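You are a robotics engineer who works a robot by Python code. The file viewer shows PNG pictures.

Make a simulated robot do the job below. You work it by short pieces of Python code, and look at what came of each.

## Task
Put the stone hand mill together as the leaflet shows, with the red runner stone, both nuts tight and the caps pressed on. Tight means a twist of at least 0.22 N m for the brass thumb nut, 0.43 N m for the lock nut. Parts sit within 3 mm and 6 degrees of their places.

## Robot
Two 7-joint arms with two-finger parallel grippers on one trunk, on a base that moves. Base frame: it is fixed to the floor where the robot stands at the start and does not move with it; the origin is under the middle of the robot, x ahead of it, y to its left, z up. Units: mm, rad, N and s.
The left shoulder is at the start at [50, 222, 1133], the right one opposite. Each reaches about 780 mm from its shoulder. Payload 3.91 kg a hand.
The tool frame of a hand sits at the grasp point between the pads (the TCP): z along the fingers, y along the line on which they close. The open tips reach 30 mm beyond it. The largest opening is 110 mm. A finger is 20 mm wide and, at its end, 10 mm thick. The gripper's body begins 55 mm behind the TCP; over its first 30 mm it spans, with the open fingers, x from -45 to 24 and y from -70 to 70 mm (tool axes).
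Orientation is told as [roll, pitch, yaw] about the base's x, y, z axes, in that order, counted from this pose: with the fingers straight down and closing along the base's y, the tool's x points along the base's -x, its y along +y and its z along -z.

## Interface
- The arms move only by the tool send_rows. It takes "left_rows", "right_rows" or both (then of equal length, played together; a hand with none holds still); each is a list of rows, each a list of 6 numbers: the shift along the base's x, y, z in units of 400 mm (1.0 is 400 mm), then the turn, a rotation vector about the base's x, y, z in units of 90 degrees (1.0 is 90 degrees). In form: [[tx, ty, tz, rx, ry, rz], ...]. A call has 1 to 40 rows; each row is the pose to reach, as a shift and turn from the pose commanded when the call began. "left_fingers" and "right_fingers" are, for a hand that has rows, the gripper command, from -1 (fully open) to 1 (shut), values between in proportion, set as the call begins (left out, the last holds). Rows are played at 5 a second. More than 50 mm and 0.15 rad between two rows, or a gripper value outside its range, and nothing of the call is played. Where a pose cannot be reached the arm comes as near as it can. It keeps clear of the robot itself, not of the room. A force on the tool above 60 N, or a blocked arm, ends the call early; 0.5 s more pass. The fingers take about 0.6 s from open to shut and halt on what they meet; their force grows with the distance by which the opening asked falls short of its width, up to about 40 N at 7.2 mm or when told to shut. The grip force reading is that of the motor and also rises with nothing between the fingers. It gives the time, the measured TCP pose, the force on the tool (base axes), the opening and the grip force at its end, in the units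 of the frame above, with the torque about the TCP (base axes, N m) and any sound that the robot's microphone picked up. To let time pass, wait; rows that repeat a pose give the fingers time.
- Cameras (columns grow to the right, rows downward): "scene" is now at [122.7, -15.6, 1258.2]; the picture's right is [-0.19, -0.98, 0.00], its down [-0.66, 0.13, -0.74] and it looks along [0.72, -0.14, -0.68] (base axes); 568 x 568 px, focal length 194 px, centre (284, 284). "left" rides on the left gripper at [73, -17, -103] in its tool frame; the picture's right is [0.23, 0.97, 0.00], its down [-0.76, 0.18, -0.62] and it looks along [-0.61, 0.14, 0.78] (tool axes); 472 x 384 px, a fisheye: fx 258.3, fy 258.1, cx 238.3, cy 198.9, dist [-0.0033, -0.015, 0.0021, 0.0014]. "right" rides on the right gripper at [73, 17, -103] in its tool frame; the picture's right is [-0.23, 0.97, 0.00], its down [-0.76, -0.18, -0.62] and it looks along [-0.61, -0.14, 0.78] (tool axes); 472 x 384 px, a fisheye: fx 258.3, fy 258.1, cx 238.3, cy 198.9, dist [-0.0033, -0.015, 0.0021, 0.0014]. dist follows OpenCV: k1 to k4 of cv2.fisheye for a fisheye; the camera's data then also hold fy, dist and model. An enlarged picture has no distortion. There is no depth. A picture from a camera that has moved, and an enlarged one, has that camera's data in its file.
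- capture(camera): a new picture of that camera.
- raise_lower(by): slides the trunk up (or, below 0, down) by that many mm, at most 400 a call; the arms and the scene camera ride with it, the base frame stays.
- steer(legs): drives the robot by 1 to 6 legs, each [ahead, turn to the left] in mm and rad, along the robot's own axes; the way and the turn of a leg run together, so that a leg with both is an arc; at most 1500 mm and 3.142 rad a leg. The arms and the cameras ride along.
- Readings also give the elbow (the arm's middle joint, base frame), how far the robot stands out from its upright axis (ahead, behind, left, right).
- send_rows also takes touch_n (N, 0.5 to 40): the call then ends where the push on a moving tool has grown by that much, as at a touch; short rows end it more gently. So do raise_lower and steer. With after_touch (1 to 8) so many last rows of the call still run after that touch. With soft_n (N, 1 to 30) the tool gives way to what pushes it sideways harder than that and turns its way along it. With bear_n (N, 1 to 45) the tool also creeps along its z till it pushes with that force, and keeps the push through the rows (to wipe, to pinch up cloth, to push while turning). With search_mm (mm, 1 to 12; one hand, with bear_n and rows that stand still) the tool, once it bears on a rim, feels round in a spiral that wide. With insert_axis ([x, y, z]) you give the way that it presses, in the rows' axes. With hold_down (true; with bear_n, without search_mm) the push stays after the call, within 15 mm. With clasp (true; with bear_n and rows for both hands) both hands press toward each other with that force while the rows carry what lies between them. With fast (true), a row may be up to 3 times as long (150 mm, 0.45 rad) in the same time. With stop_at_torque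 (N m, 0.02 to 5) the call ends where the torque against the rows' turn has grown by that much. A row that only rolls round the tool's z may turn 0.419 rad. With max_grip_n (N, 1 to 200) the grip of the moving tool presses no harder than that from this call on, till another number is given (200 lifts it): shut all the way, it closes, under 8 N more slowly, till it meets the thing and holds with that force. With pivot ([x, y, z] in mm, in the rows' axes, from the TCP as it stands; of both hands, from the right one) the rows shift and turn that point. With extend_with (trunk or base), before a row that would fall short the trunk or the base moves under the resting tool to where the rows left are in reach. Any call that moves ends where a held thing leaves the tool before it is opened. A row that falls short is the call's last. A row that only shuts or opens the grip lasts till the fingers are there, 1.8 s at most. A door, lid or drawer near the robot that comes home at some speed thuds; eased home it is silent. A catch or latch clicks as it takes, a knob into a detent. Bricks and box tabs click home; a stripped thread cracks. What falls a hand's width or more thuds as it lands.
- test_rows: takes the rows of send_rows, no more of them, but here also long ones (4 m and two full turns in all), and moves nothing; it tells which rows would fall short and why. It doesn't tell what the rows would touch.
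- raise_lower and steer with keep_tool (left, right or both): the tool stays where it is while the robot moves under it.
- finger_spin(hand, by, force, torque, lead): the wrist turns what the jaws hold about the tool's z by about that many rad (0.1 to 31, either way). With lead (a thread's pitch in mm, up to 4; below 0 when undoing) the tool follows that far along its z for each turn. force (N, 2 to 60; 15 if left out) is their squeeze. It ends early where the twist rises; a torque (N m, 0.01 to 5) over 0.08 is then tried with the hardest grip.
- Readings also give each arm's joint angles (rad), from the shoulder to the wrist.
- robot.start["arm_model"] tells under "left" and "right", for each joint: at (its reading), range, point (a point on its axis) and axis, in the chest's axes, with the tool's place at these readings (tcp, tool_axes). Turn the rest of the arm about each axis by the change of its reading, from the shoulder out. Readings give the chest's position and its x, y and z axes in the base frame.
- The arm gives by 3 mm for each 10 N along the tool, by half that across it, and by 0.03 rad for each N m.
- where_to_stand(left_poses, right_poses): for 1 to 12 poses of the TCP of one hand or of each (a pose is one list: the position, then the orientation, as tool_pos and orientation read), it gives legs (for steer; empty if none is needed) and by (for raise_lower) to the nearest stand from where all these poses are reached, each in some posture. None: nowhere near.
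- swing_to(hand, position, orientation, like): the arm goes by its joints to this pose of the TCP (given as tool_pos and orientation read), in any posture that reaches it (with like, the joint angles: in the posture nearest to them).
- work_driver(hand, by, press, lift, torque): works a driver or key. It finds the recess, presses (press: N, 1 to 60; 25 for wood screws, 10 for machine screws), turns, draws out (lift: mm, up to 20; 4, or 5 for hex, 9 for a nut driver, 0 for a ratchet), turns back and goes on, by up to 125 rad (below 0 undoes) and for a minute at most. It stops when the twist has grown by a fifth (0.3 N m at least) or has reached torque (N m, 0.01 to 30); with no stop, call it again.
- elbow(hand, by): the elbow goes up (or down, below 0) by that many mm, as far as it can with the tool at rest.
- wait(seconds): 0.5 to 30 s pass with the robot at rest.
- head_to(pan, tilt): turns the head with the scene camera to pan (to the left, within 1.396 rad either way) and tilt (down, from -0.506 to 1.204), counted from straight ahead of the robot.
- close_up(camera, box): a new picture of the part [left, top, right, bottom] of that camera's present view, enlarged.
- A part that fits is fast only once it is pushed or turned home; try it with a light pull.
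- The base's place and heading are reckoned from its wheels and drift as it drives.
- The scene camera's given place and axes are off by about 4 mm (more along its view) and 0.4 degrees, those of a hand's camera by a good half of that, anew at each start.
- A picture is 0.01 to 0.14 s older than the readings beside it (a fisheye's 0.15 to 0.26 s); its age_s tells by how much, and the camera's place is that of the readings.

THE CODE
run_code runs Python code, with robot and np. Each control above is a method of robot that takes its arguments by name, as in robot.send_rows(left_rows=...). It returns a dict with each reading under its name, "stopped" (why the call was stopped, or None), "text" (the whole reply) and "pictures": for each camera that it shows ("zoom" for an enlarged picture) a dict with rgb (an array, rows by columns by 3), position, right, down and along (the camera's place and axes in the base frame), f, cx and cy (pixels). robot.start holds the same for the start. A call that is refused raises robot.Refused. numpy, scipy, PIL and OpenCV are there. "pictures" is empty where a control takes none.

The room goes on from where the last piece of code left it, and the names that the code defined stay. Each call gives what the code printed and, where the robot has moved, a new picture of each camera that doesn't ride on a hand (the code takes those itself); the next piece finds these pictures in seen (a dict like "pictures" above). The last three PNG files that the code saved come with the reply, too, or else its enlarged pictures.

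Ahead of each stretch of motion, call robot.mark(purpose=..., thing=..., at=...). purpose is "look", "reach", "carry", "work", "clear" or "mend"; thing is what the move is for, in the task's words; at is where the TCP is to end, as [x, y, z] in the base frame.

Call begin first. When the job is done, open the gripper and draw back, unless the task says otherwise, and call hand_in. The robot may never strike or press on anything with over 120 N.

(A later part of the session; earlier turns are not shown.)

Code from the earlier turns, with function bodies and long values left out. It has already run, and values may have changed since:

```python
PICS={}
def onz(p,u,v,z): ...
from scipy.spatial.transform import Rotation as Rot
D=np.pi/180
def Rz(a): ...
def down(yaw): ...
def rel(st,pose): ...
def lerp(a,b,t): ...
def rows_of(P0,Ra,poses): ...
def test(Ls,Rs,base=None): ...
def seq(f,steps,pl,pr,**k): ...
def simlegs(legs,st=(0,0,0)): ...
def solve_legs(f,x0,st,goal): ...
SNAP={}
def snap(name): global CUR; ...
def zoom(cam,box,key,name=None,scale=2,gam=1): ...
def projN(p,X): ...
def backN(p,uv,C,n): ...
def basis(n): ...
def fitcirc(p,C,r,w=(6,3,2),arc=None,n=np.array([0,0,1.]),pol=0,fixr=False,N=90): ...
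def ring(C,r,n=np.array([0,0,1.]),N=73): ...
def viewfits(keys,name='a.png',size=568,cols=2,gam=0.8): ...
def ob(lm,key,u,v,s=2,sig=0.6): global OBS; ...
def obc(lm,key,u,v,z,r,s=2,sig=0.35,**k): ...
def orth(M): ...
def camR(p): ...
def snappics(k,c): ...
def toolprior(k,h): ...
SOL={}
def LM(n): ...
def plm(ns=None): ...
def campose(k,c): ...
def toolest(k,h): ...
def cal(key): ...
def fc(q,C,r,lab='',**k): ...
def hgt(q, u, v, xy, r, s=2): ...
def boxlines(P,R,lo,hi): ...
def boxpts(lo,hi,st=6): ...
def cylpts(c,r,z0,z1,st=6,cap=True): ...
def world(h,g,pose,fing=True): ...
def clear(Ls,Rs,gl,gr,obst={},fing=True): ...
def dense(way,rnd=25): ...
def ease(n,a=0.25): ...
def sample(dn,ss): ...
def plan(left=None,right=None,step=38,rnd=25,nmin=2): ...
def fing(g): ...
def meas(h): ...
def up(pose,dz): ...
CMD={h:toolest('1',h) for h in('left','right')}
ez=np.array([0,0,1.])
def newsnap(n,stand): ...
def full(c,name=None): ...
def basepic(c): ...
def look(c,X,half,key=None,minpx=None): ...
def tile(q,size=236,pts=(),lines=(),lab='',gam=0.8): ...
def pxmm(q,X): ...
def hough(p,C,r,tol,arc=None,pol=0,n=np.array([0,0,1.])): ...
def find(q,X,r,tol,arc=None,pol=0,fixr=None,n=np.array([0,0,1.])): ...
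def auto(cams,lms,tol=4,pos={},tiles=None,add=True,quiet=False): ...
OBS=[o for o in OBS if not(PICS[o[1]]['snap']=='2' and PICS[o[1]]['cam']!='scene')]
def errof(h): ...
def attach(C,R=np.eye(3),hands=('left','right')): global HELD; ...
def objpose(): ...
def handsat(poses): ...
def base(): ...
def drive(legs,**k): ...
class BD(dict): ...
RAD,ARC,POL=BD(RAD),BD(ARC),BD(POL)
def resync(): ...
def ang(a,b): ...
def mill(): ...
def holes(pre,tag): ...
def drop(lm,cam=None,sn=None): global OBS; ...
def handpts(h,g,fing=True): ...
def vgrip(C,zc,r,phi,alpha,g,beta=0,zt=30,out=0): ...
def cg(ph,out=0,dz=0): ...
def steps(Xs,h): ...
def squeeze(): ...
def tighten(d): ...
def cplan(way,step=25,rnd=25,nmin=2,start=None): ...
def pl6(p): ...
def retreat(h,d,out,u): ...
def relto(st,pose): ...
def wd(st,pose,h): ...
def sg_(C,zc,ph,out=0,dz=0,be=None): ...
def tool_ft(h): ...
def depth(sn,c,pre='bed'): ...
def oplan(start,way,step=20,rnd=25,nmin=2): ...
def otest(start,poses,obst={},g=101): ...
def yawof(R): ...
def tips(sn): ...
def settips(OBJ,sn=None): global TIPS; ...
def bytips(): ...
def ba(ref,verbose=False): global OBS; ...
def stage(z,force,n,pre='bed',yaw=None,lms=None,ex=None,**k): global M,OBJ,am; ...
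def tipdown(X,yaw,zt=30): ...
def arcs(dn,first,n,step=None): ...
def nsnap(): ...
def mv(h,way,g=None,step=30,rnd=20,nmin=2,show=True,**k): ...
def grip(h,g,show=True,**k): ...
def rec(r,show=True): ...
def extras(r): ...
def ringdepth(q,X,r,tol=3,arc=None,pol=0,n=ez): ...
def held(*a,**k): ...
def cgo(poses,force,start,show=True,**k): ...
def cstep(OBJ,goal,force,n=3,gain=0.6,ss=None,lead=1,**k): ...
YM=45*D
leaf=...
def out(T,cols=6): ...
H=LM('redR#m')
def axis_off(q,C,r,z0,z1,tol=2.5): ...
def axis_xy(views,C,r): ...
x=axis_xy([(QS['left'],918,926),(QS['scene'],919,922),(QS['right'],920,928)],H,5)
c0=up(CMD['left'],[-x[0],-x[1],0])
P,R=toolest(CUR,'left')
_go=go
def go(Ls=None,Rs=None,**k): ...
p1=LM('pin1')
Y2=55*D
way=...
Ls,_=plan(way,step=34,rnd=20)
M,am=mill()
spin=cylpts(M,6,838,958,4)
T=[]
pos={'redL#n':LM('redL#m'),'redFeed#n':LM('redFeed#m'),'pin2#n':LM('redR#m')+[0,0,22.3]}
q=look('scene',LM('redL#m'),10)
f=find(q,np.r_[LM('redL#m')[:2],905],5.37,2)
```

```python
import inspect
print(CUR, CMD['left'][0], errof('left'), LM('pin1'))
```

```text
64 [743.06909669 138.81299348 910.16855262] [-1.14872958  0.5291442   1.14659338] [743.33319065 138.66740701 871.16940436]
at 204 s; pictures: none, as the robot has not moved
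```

```python
SHOW=['left']
print(Y2, Y2/D)
r=mv('left',[tipdown(LM('pin1')+[0,0,-14]-errof('left'),Y2)],step=9,touch_n=10)
r=grip('left',0,max_grip_n=25)
nsnap()
T=[];q=look('left',LM('pin1')+[0,0,-14],30);T.append(tile(q,470));q=look('scene',LM('pin1')+[0,0,-14],40);T.append(tile(q,470));out(T)
```

```text
0.9599310885968813 55.0
t 205.6 stopped: None
  left [743.7, 140.2, 886.3] [0.001, 0.005, 0.967] F [-0.3, 0.1, 0.4] T [0.01, 0.03, 0.0] open 25.6 0.0
  err left [-0.8  2.1  0.3]
t 206.6 stopped: None
  left [745.0, 139.6, 886.5] [0.001, 0.005, 0.967] F [0.1, -0.3, 1.0] T [0.01, -0.02, -0.03] open 8.5 24.0
  err left [0.5 1.5 0.5]
at 207 s; pictures: scene, o40.png
```

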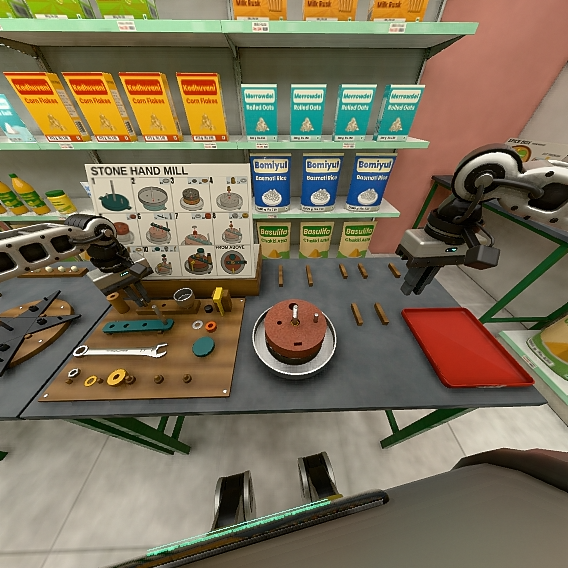

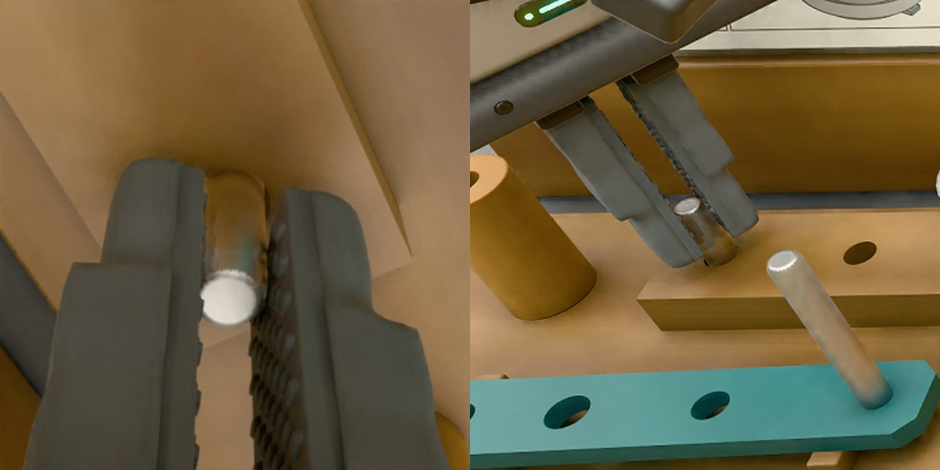

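```python
HL=np.array([661.25,-249.1,905.])
p0=CMD['left'];tgt=tipdown(HL+[0,0,36],Y2)
robot.mark(purpose='carry',thing='drive pin',at=[661,-249,943])
way=[up(p0,45),(np.array([730,90,1000.]),down(Y2)),(np.array([668,-215,1000.]),down(Y2)),tgt]
Ls,_=plan(left=way,step=30,rnd=30);print(len(Ls),test(Ls,None,CMD))
r=go(Ls,None)
nsnap()
T=[];o=auto(['scene','left'],['sp'],tiles=T)
Xh=toolest(CUR,'left')[0];print('tool',Xh,errof('left'))
qs=look('scene',HL+[0,0,18],30);ql=look('left',HL+[0,0,18],30)
for q in(qs,ql):T.append(tile(q,470,lines=[ring(HL,5.4),ring(HL+[0,0,11],5),ring(HL+[0,0,30],5)]))
out(T,4)
```

```text
20 every row is in reach
t 211.0 stopped: None
  left [659.9, -250.1, 970.5] [0.003, 0.005, 0.967] F [-0.2, -0.2, 0.1] T [0.01, 0.04, 0.0] open 8.5 24.1
  err left [-1.3 -1.  -0.5]
  scene sp off [ 0.2 -0.2] d 8.0 med 0.13 
  left sp off [-0.6 -1.1] d 7.9 med 0.25 
tool [ 660.5597914 -250.0795828  970.7053316] [-0.6902086 -0.9795828 -0.2946684]
at 211 s; pictures: scene, o41.png
```

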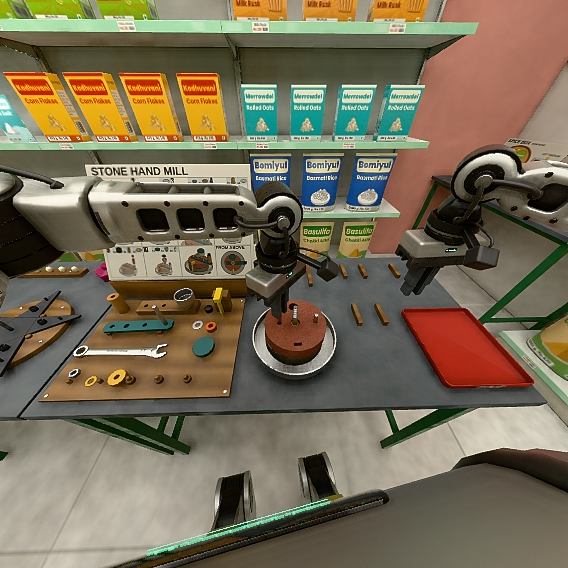

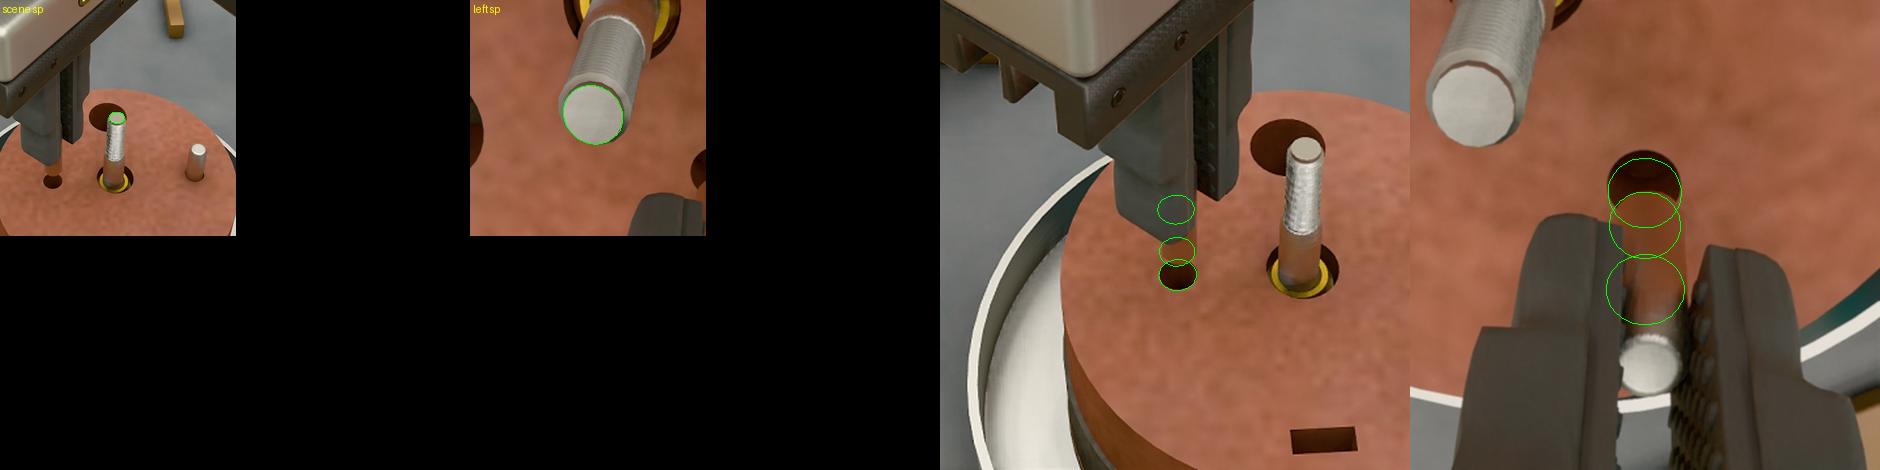

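```python
drop('redL#m','left','62')
ba('60')
print(LM('sp'),LM('redL#m'),errof('left'))
qs=look('scene',HL+[0,0,10],14,minpx=12);ql=look('left',HL+[0,0,18],22)
print(axis_xy([(qs,916,924),(ql,917,935)],HL,5))
T=[tile(q,700,lines=[ring(HL,5.4),ring(HL+[0,0,10.5],5),ring(HL+[0,0,49.5],4)]) for q in(qs,ql)];out(T)
```

```text
[ 665.44290578 -283.79412743  957.55608905] [ 663.21669766 -249.1015907   902.24192971] [-0.26712749 -0.17514017  0.0432322 ]
side offsets [-0.6   2.05] res [-0.  0.]
[-2.53794893 -0.83417544]
at 211 s; pictures: o42.png
```

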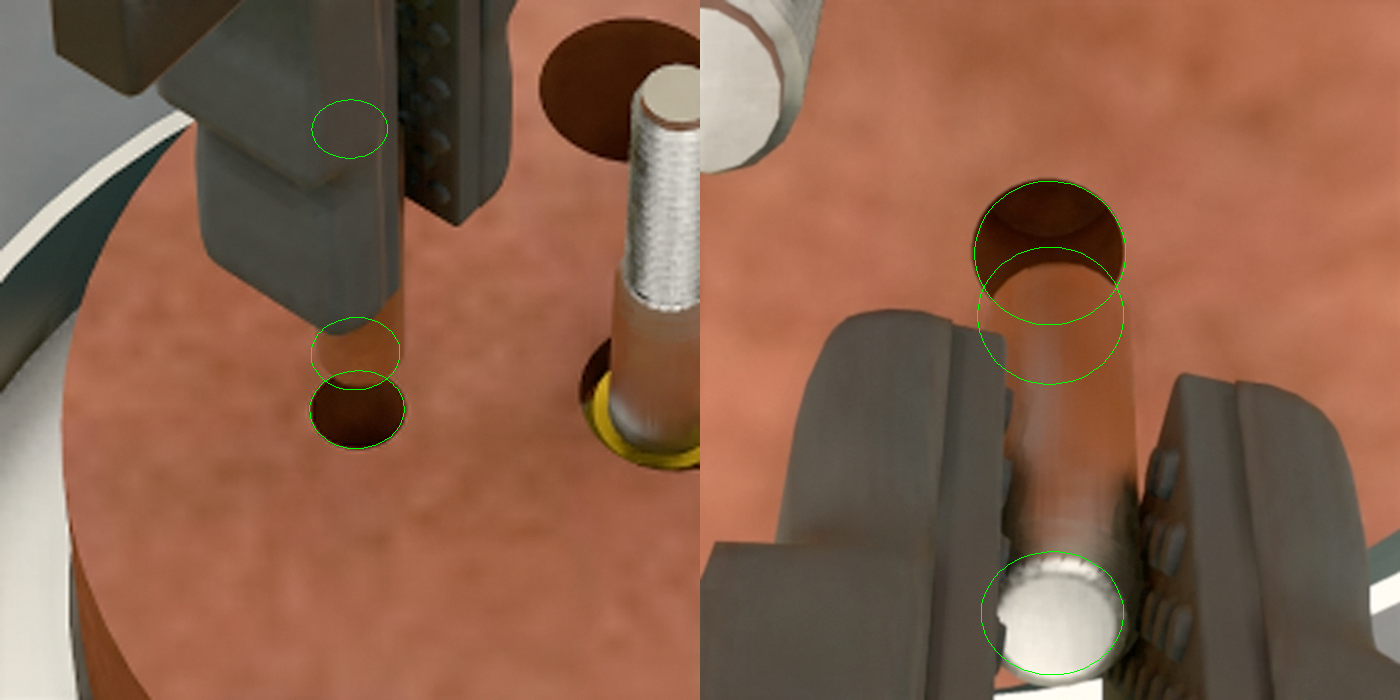

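```python
p0=CMD['left']
r=mv('left',[up(p0,[0.7,0.3,-5]),up(p0,[0.7,0.3,-33])],step=5,rnd=3,touch_n=8)
print(CMD['left'][0])
```

```text
t 213.4 stopped: stopped in row 9 (left hand): the force on the tool changed by as much as was asked; the commanded pose now lies on the row's line, as far along as the tool got
  left [662.7, -247.6, 943.5] [0.001, 0.005, 0.967] F [-1.5, 0.6, 1.5] T [0.02, -0.04, -0.02] open 8.5 24.2
  >> stopped in row 9 (left hand): the force on the tool changed by as much as was asked; the commanded pose now lies on the row's line, as far along as the tool got
  err left [0.8 1.2 5.5]
[ 661.95       -248.8         943.52932253]
at 213 s; pictures: scene
```

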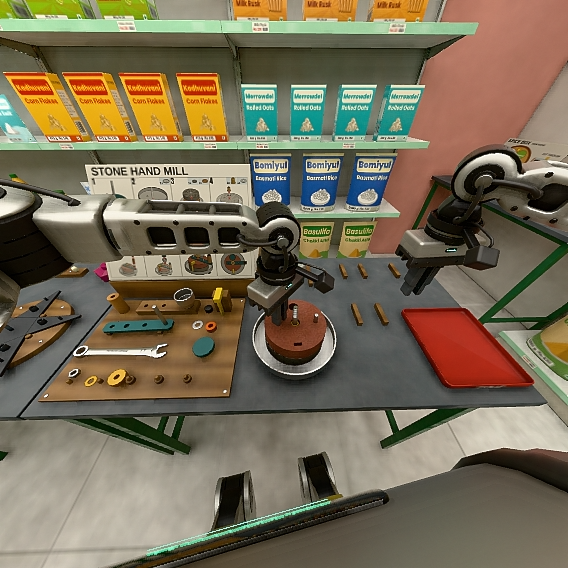

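```python
robot.mark(purpose='clear',thing='drive pin',at=[662,-249,1000])
r=grip('left',22)
h1,h2,h3,po=[LM(n) for n in('hole1','hole2','hole3','post')];print(h1,h2,h3,po)
u=(po-h1)[:2];u/=np.linalg.norm(u);ab=np.arctan2(u[1],u[0])+np.pi/2;print(ab/D)
YC=ab+np.pi/2;GC=np.r_[h2[:2]+u*25,0]
p0=CMD['left']
robot.mark(purpose='reach',thing='crank bar',at=[GC[0],GC[1],869])
way=[up(p0,50),(np.array([660,-170,1010.]),down(65*D)),(np.array([660,90,1000.]),down(YC)),tipdown([GC[0],GC[1],880],YC)]
Ls,_=plan(left=way,step=30,rnd=30);print(len(Ls),test(Ls,None,CMD))
obst={'sp':cylpts(LM('sp'),6,905,958,3),'post':cylpts(po,5,845,916,3),'handle':cylpts(LM('handle'),13,827,886,3),'leaf':leaf}
print(clear(Ls,None,46,12,obst))
```

```text
t 213.9 stopped: None
  left [662.7, -247.6, 943.5] [0.001, 0.005, 0.967] F [0.1, -0.9, 0.5] T [0.03, 0.0, 0.03] open 21.4 0.0
  err left [ 0.8  1.2 -0. ]
[670.48369916 186.04806527 845.45628442] [674.6153466  150.47429018 845.1735376 ] [679.74704332 104.74006978 845.22081   ] [685.63627309  50.94322184 914.9845903 ]
6.399220009611232
23 every row is in reach
{'hands': (123.6, 0), 'L-sp': (10.8, 0), 'L-post': (45.0, 18), 'L-handle': (61.7, 22), 'L-leaf': (87.4, 22)}
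at 214 s; pictures: scene
```

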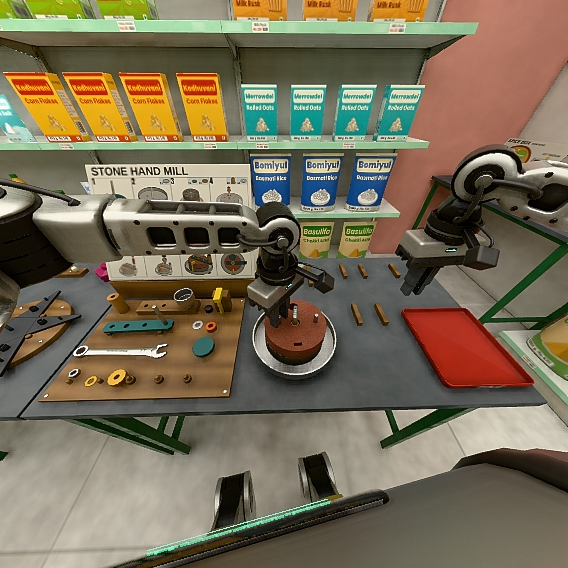

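```python
r=go(Ls,None,gl=44)
nsnap()
RAD['pin1#n']=4.0;POL['pin1#n']=-1
T=[]
auto(['scene','left'],['hole1','hole2','hole3','post','orange','wash2'],tiles=T)
auto(['scene'],['sp','pin1#n','pin2#n'],pos={'pin1#n':np.r_[HL[:2],927.5]},tiles=T)
out(T,8)
full('left','l.png')
```

```text
t 218.9 stopped: None
  left [677.3, 125.4, 908.8] [0.001, 0.007, 1.687] F [-0.9, 0.6, -0.4] T [0.02, -0.04, 0.02] open 43.7 0.0
  err left [-0.1 -0.2 -1.2]
  scene hole1 off [ 0.4 -0.1] d 11.3 med 0.12 
  scene hole2 off [0.4 0.1] d 13.4 med 0.15 
  scene hole3 off [ 0.4 -0.1] d 11.4 med 0.07 
  scene post off [ 0.2 -0.3] d 7.9 med 0.22 
  scene orange off [ 0.3 -0.1] d 26.0 med 0.09 
  scene wash2 off [ 0.3 -0.1] d 27.9 med 0.16 
  left hole1 off [ 1.3 -1.1] d 11.2 med 0.11 
  left hole2 off [ 1.1 -0.7] d 13.1 med 0.07 
  left hole3 off [ 1.  -0.3] d 11.3 med 0.08 
  left post off [1.1 0.4] d 8.0 med 0.35 
  scene sp off [ 0.2 -0.1] d 8.1 med 0.12 
  scene pin1#n off [1.1 0.2] d 7.8 med 0.16 
  scene pin2#n off [ 0.2 -0.1] d 7.7 med 0.25
at 219 s; pictures: scene, o43.png, l.png
```

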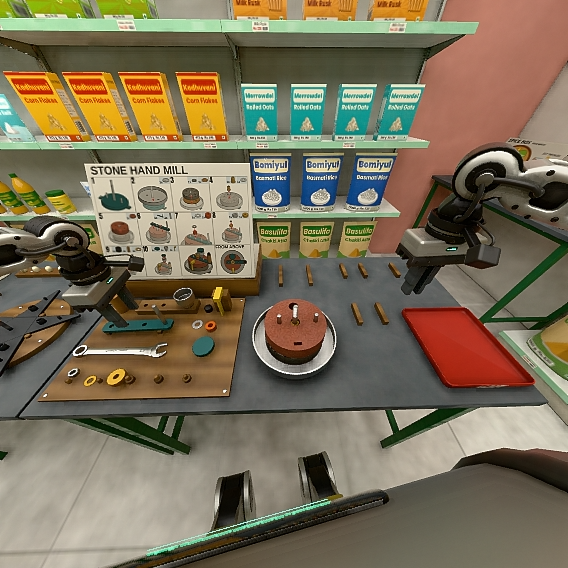

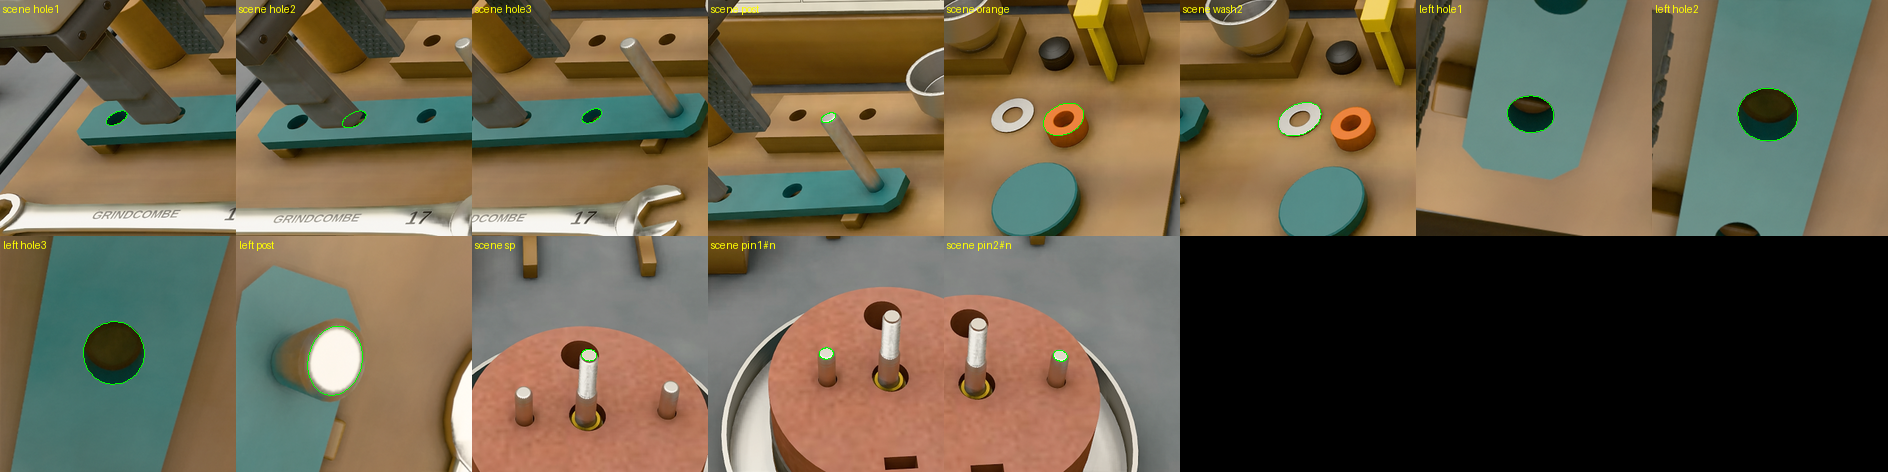

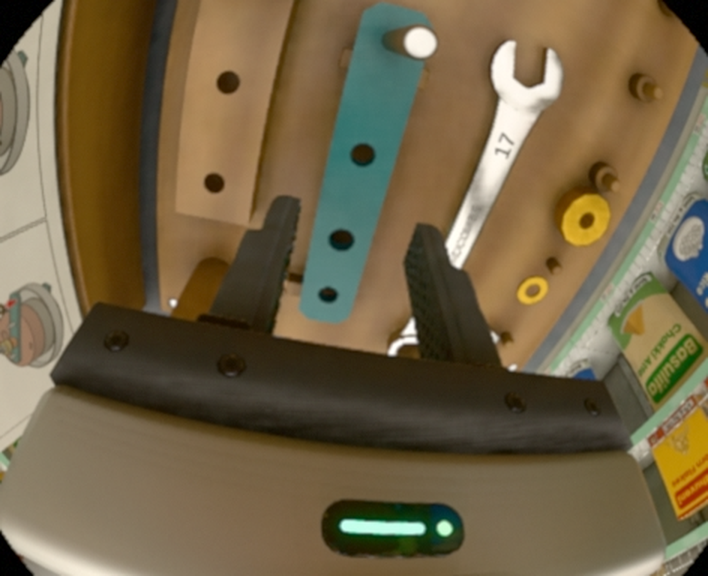

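```python
drop('hole2','scene',CUR)
T=[];auto(['left'],['bwash','thumb','nut','handle','hop'],tiles=T)
ba('60');print(errof('left'));plm(['hole1','hole2','hole3','post','bwash','thumb','nut','handle','hop','pin1#n','pin2#n','sp'])
q=look('left',LM('hole3'),30);h1,h2,h3,po=[LM(n) for n in('hole1','hole2','hole3','post')]
u=np.r_[(po-h1)[:2],0];u/=np.linalg.norm(u);w=np.cross(ez,u)
T2=[tile(q,600,lines=[np.array([h2+s*w,h2+s*w+80*u]) for s in(-15,-14,14,15)])]
q=look('scene',h3,45);T2.append(tile(q,600,lines=[np.array([h2-14*w+dz*ez,h2-14*w+dz*ez+80*u]) for dz in(0,-8)]))
out(T,6);out(T2)
```

```text
left bwash off [ 2.7 -0.8] d 21.5 med 0.11 
  left thumb off [2.5 0.1] d 10.4 med 0.58 
  left nut off [-0.2 -4.2] d 9.7 med 0.67 REJ
  left handle off [-1.1 -4.7] d 10.7 med 0.97 REJ
[-0.47971933 -0.98723374  1.64775143]
sp [ 665.5 -283.8  957.5] [0.2 0.2 0.4]
post [685.8  51.1 914.8] [0.2 0.2 0.4]
hole1 [670.7 186.2 845.2] [0.3 0.3 0.4]
hole2 [674.8 150.6 845. ] [0.3 0.3 0.4]
hole3 [679.9 104.8 845.1] [0.2 0.3 0.4]
handle [738.4 208.9 885.1] [0.3 0.4 0.5]
thumb [550.2  90.5 842. ] [0.3 0.3 0.4]
bwash [543.7 151.7 828.5] [0.3 0.3 0.4]
nut [556.4 197.3 835.1] [0.3 0.3 0.4]
hop [765.4  16.8 859.8] [ 69.3  14.5 187.1]
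pin2#n [ 669.8 -330.4  928.2] [0.5 0.2 0.7]
pin1#n [ 715.9 -243.8  858.4] [122.7  11.2 157.5]
at 219 s; pictures: o44.png, o45.png
```

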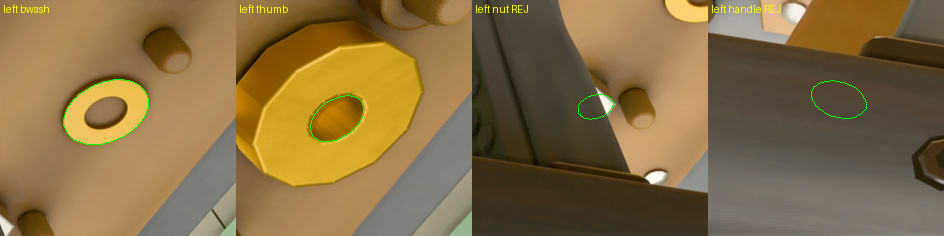

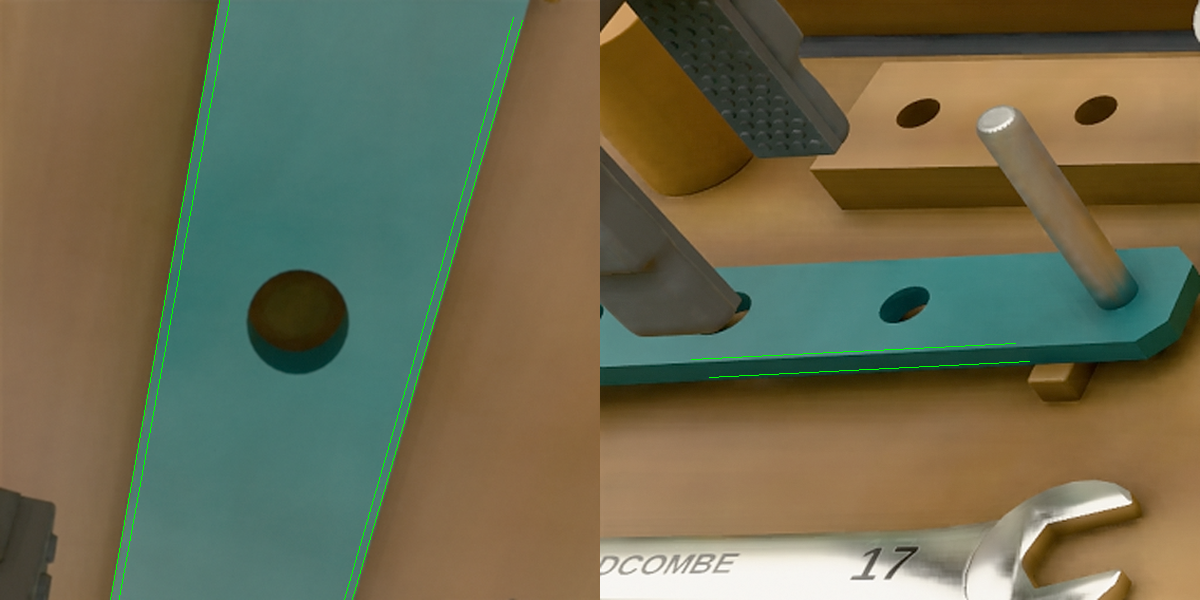

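```python
ab=np.arctan2(u[1],u[0])+np.pi/2;YC=ab+np.pi/2
Rt=toolest(CUR,'left')[1];dy=Rot.from_matrix(Rt@CMD['left'][1].T).as_rotvec();print(ab/D,dy/D)
GC=h2+u*30;GC[2]=838.0
Ls,_=plan(left=[tipdown(GC-errof('left'),YC-dy[2])],step=10);print(clear(Ls,None,44,12,obst))
r=go(Ls,None,touch_n=10)
r=grip('left',0,max_grip_n=200)
nsnap()
T=[];o=auto(['left','scene'],['hole2','hole3','post','hole1'],tiles=T,add=False)
q=look('scene',GC,40);T.append(tile(q));out(T,5)
```

```text
6.367372725972981 [-0.40339674  0.03863355  0.29856778]
{'hands': (486.9, 0), 'L-sp': (303.2, 5), 'L-post': (42.7, 5), 'L-handle': (42.8, 5), 'L-leaf': (74.1, 5)}
t 221.1 stopped: None
  left [678.6, 122.5, 866.5] [0.001, 0.007, 1.675] F [-0.8, 0.2, -0.4] T [-0.03, -0.01, -0.01] open 43.7 0.0
  err left [0.  0.8 0.1]
t 221.6 stopped: None
  left [678.6, 122.5, 866.4] [0.001, 0.007, 1.675] F [-0.1, -0.1, -0.3] T [-0.05, -0.04, -0.03] open 29.5 40.1
  err left [0.  0.8 0. ]
  left hole2 off [0.4 0.3] d 13.3 med 0.11 
  left hole3 off [0.3 0. ] d 11.6 med 0.1 
  left post off [ 0.4 -0.3] d 7.8 med 0.79 
  left hole1 off [ 3.2 -4. ] d 10.6 med 1.18 REJ
  scene hole2 off [-5.2  0.9] d 13.4 med 0.61 REJ
  scene hole3 off [ 0.9 -0. ] d 11.4 med 0.08 
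  scene post off [ 0.8 -0.2] d 7.9 med 0.22 
  scene hole1 off [1. 0.] d 11.3 med 0.07
at 222 s; pictures: scene, o46.png
```

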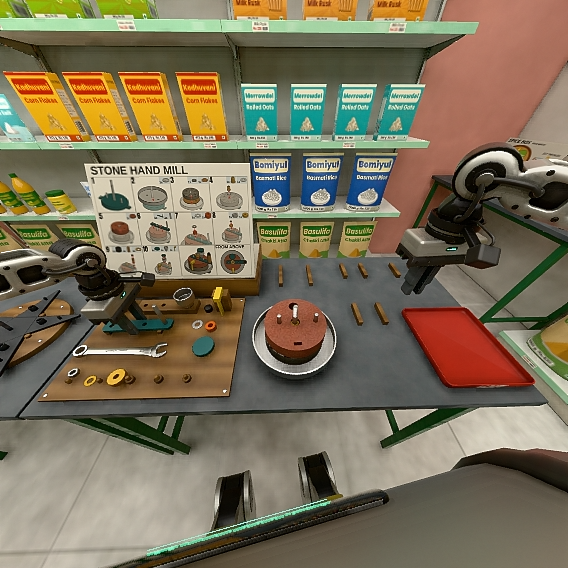

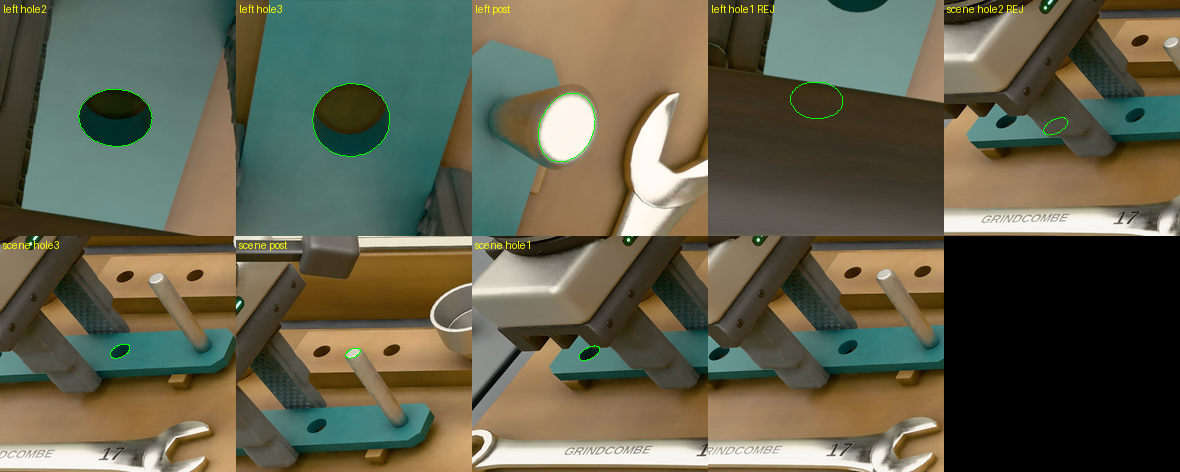

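```python
Pt,Rt=toolest(CUR,'left')
sh=np.array([0.6,0.0,0])
BAR={n:Rt.T@(LM(n)+sh-Pt) for n in('hole1','hole2','hole3','post')};print(BAR)
pL=onz(PICS['c_'+[o_[1] for o_ in OBS if o_[0]=='pin1#n'][0]],*[o_[2:4] for o_ in OBS if o_[0]=='pin1#n'][0],928.2);pR=LM('pin2#n');sp=LM('sp');print(pL,pR,sp)
ar=np.arctan2(*(pR-pL)[[1,0]])+np.pi/2;print(ar/D,np.linalg.norm(pR-pL),(pL*46+pR*36)/82)
C2=(sp+(pL*46+pR*36)/82)/2
Rn=Rz(ar-ab)@CMD['left'][1]
tg=(np.r_[C2[:2],973]-Rz(ar-ab)@Rt@BAR['hole2'],Rn);print(tg[0])
p0=CMD['left']
way=[up(p0,70),(np.array([676,40,1005.]),p0[1]),(np.array([670,-250,1005.]),Rn),tg]
Ls,_=plan(left=way,step=28,rnd=35);print(len(Ls),test(Ls,None,CMD));print(clear(Ls,None,30,12,obst))
```

```text
{'hole1': array([-64.43933139,   0.19565398,  20.75677085]), 'hole2': array([-28.53621225,  -0.03977582,  21.17223025]), 'hole3': array([17.49794756, -0.27451991, 21.42331403]), 'post': array([ 72.02633845,  -0.32191855, -47.96840034])}
[ 661.79850485 -248.93047867  928.2       ] [ 669.84845026 -330.3801911   928.24085559] [ 665.49887494 -283.75280218  957.47674924]
5.644401463862072 81.84655731858957 [ 665.33262722 -284.688889    928.2179366 ]
[ 668.07048833 -312.49789392  994.35278047]
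24 every row is in reach
{'hands': (51.6, 23), 'L-sp': (12.0, 21), 'L-post': (32.3, 6), 'L-handle': (46.5, 0), 'L-leaf': (76.1, 0)}
at 222 s; pictures: scene
```

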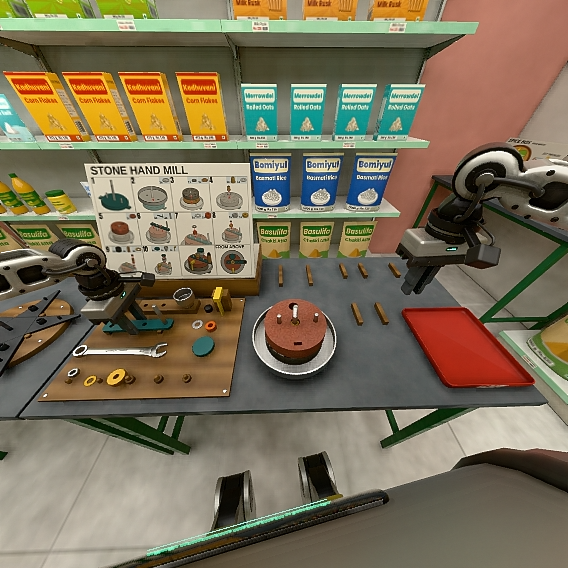

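```python
robot.mark(purpose='carry',thing='crank bar',at=[668,-313,935])
way=[up(p0,70),(np.array([676,40,1012.]),p0[1]),(np.array([668.5,-295,1012.]),Rn),tg]
Ls,_=plan(left=way,step=28,rnd=25)
r=go(Ls,None)
nsnap()
Pt,Rt=toolest(CUR,'left');pos={n+'#h':Pt+Rt@BAR[n] for n in BAR}
for n in BAR: RAD[n+'#h']=RAD[n]+(0.25 if n!='post' else 0);POL[n+'#h']=POL.get(n,0)
print(pos)
T=[];o=auto(['left','scene','right'],list(pos),pos=pos,tiles=T)
out(T,6)
T=[]
for c in('scene','left','right'):
    q=look(c,[666,-295,950],60)
    if q: T.append(tile(q,620))
out(T,3)
```

```text
t 226.7 stopped: None
  left [665.7, -311.2, 995.4] [0.003, 0.002, 1.67] F [0.5, 0.2, -3.3] T [0.02, 0.02, -0.02] open 29.5 40.1
  err left [-2.4  1.3  1. ]
{'hole1#h': array([ 659.06533079, -247.14447555,  974.51507245]), 'hole2#h': array([ 662.85431922, -282.84863473,  974.17071565]), 'hole3#h': array([ 667.64647023, -328.63369557,  974.01099754]), 'post#h': array([ 673.28757932, -382.7304686 , 1043.51117538])}
  left hole1#h off [-1.2 -6. ] d 10.7 med 1.47 REJ
  left hole2#h off [ 1.1 -1.3] d 13.4 med 0.17 
  left hole3#h off [ 1.1 -1.5] d 11.6 med 0.17 
  left post#h off [ 1. -2.] d 7.7 med 0.68 
  scene hole1#h off [ 1.2 -1.9] d 11.5 med 0.12 
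  scene hole2#h off [ 1.3 -2. ] d 13.2 med 0.13 
  scene hole3#h off [ 1.2 -2.3] d 10.8 med 0.51 
  scene post#h off [ 0.8 -1.8] d 7.8 med 0.49
at 227 s; pictures: scene, o47.png, o48.png
```

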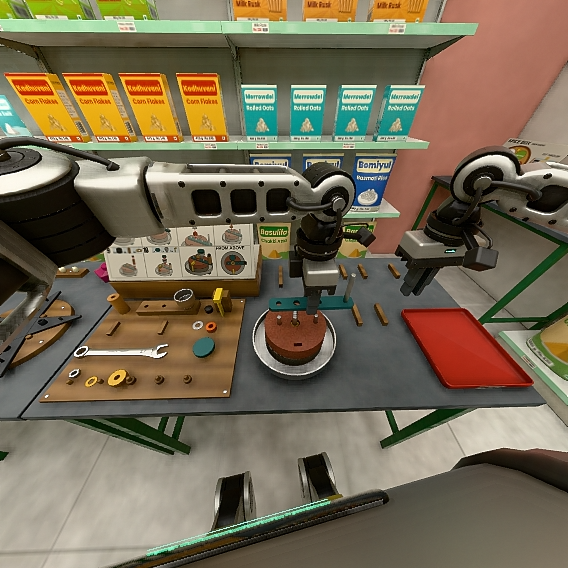

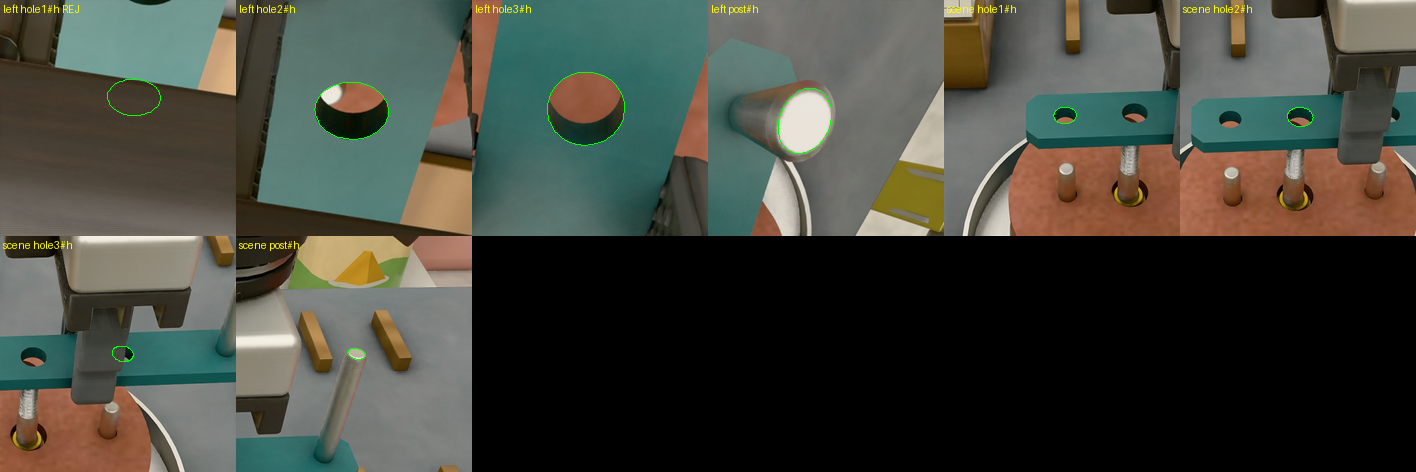

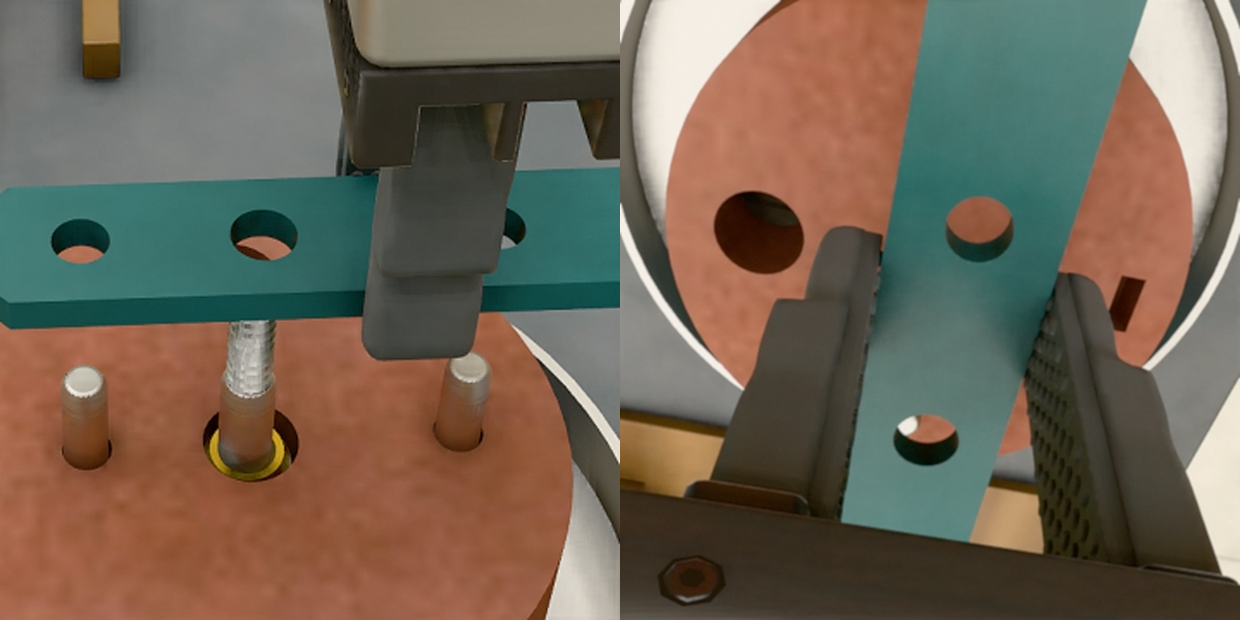

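```python
drop('hole3#h','scene')
print([n for n in set(o[0] for o in OBS) if 'Feed' in n])
T=[];auto(['left','right'],['redFeed#m'],tiles=T);auto(['scene'],['pin1#n','pin2#n'],pos={'pin1#n':pL},tiles=T)
ba('60');plm(['hole2#h','hole3#h','post#h','redFeed#m','sp','pin2#n']);print(errof('left'))
Pt,Rt=toolest(CUR,'left');print({n:(Pt+Rt@BAR[n]).round(1) for n in BAR})
def lastob(lm,cam,z):
    o=[o_ for o_ in OBS if o_[0]==lm and PICS[o_[1]]['cam']==cam][-1];return onz(cal(o[1]),o[2],o[3],z)
z2=LM('hole2#h')[2]
print(lastob('hole1#h','scene',z2),lastob('pin1#n','scene',928.2),lastob('pin2#n','scene',928.2))
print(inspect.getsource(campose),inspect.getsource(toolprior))
out(T)
```

```text
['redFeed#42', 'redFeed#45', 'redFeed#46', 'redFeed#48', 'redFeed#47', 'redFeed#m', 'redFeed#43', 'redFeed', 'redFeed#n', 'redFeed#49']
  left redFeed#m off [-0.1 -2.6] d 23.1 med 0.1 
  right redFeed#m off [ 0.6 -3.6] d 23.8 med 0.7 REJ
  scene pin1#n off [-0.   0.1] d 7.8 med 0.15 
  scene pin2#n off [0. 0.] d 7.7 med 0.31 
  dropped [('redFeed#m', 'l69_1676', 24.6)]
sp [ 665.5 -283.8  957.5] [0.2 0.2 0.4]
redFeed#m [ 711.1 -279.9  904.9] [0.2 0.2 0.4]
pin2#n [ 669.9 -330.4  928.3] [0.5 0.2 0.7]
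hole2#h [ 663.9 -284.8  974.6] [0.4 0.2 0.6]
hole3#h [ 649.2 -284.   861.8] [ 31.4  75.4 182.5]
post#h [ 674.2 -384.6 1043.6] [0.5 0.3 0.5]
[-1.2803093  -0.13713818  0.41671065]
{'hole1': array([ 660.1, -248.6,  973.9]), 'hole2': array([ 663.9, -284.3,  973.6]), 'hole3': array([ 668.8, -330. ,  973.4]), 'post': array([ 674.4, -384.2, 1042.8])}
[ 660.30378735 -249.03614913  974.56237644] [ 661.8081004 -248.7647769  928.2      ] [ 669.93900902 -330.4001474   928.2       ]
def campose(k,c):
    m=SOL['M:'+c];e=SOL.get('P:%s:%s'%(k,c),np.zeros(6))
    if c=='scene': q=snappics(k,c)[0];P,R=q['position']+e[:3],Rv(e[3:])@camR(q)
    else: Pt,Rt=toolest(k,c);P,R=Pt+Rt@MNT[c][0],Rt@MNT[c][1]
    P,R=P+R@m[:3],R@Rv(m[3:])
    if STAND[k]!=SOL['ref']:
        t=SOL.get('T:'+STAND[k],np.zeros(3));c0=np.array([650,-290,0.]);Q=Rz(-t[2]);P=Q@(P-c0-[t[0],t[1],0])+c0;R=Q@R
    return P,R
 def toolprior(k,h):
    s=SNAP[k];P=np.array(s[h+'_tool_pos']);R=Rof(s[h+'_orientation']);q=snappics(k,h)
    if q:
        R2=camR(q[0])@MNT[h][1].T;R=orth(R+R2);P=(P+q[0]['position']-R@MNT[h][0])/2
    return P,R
at 227 s; pictures: o49.png
```

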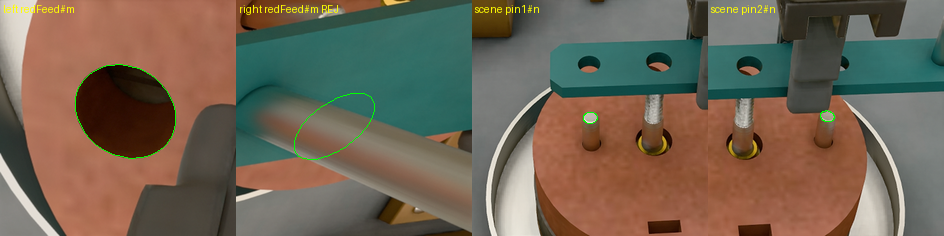

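```python
p0=CMD['left']
r=mv('left',[up(p0,[1.5,0.5,-5]),up(p0,[1.5,0.3,-66])],step=5,rnd=3,touch_n=8)
print(CMD['left'][0], p0[0])
nsnap()
T=[]
for c in('scene','left','right'):
    q=look(c,[666,-295,915],60)
    if q: T.append(tile(q,620))
out(T,3)
```

```text
t 230.6 stopped: stopped in row 17 (left hand): the force on the tool changed by as much as was asked; the commanded pose now lies on the row's line, as far along as the tool got
  left [669.7, -311.1, 935.4] [0.002, 0.002, 1.67] F [-0.2, -0.4, -1.6] T [0.06, -0.02, 0.02] open 29.5 39.6
  >> stopped in row 17 (left hand): the force on the tool changed by as much as was asked; the commanded pose now lies on the row's line, as far along as the tool got
  err left [0.1 1.1 7. ]
[ 669.57048833 -312.17499112  935.33813476] [ 668.07048833 -312.49789392  994.35278047]
at 231 s; pictures: scene, o50.png
```

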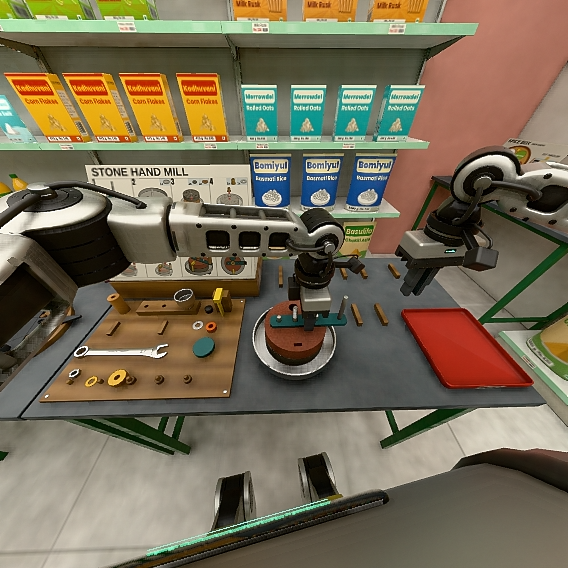

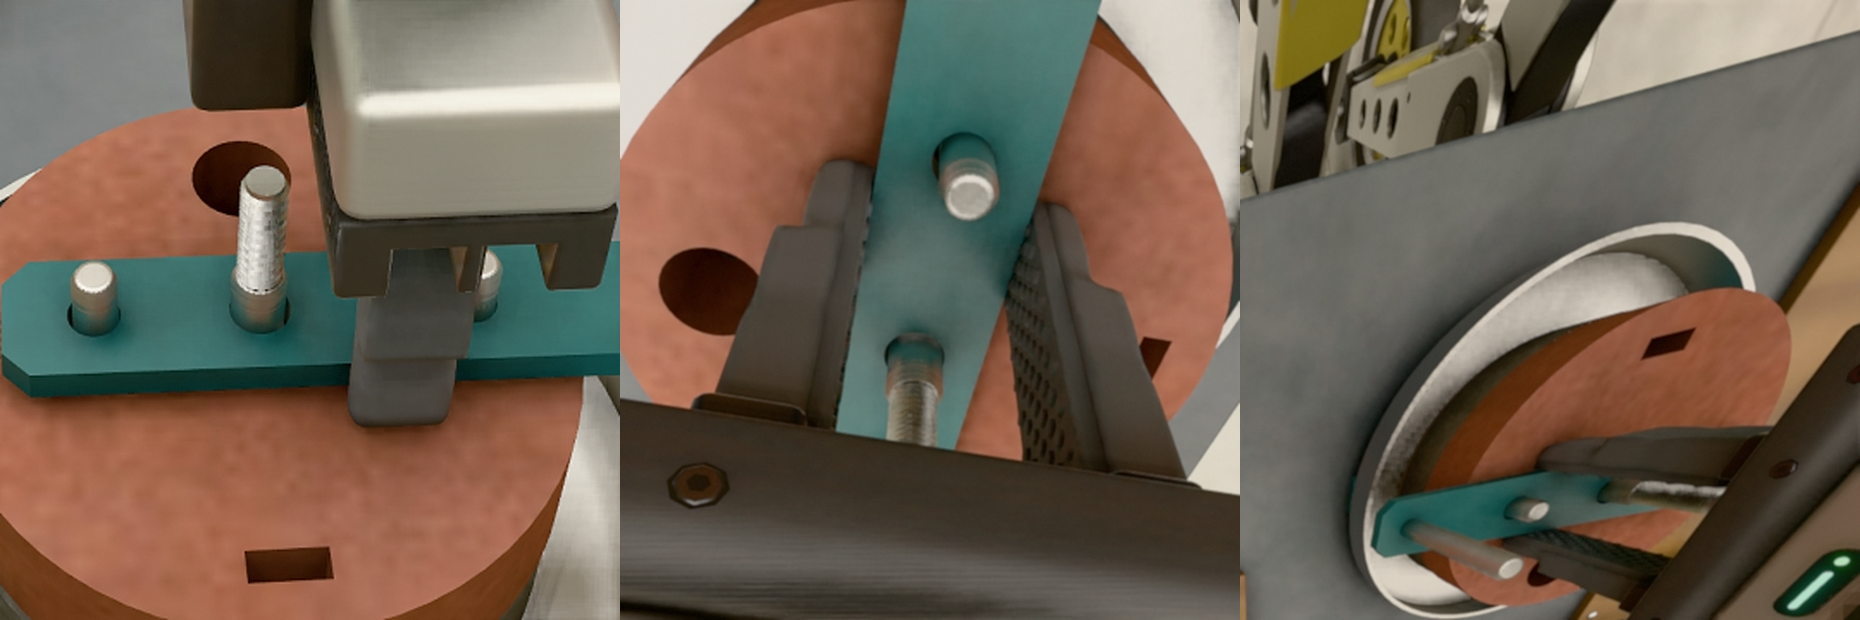

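```python
M,am=mill();print(M,am/D,ang(LM('pinL'),LM('pinR'))/D,ang(LM('lugL'),LM('lugR'))/D,LM('lugL'),LM('lugR'))
Pt,Rt=toolest(CUR,'left');pos={n+'#s':Pt+Rt@BAR[n] for n in ['post']};pos['pin1#s']=pL;pos['pin2#s']=pR
for n in pos: RAD[n]=4;POL[n]=-1
T=[];o=auto(['left','scene','right'],list(pos),pos=pos,tiles=T);auto(['scene'],['sp'],tiles=T);auto(['left'],['redFeed#m'],tiles=T,add=False);out(T,8)
drop('pin2#s','scene');drop('pin1#s','left');drop('pin1#s','right')
ba('60');plm(list(pos));print(errof('left'));print(np.arctan2(*(LM('post#s')-LM('sp'))[[1,0]])/D+90)
```

```text
[ 665.48356807 -283.69601629    0.        ] -85.63737640226391 -85.67124876978284 -85.62044021850444 [ 658.97920433 -198.8484054   827.60507917] [ 671.98085479 -368.61165631  827.69028627]
  left post#s off [-0.3 -0.4] d 7.8 med 1.04 REJ
  left pin1#s off [1.2 6. ] d 7.8 med 0.9 REJ
  left pin2#s off [0.9 0.7] d 8.2 med 0.25 
  scene post#s off [-1.3 -0.7] d 7.5 med 0.4 
  scene pin1#s off [0.2 0.2] d 7.9 med 0.23 
  scene pin2#s off [0.4 0.1] d 8.4 med 0.66 REJ
  right post#s off [-0.8 -0.3] d 8.0 med 0.6 
  right pin2#s off [0.6 0.5] d 8.0 med 0.51 
  scene sp off [ 0.1 -0. ] d 8.1 med 0.13 
  left redFeed#m off [1.1 0.6] d 23.4 med 0.13 
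pin2#s [ 670.4 -329.   926.9] [0.4 0.9 1. ]
post#s [ 676.  -384.2  983.7] [0.4 0.3 0.5]
pin1#s [ 715.7 -243.7  858.5] [121.9  11.3 158.2]
[0.12978395 0.1371723  0.36026486]
5.9533982514019925
at 231 s; pictures: o51.png
```

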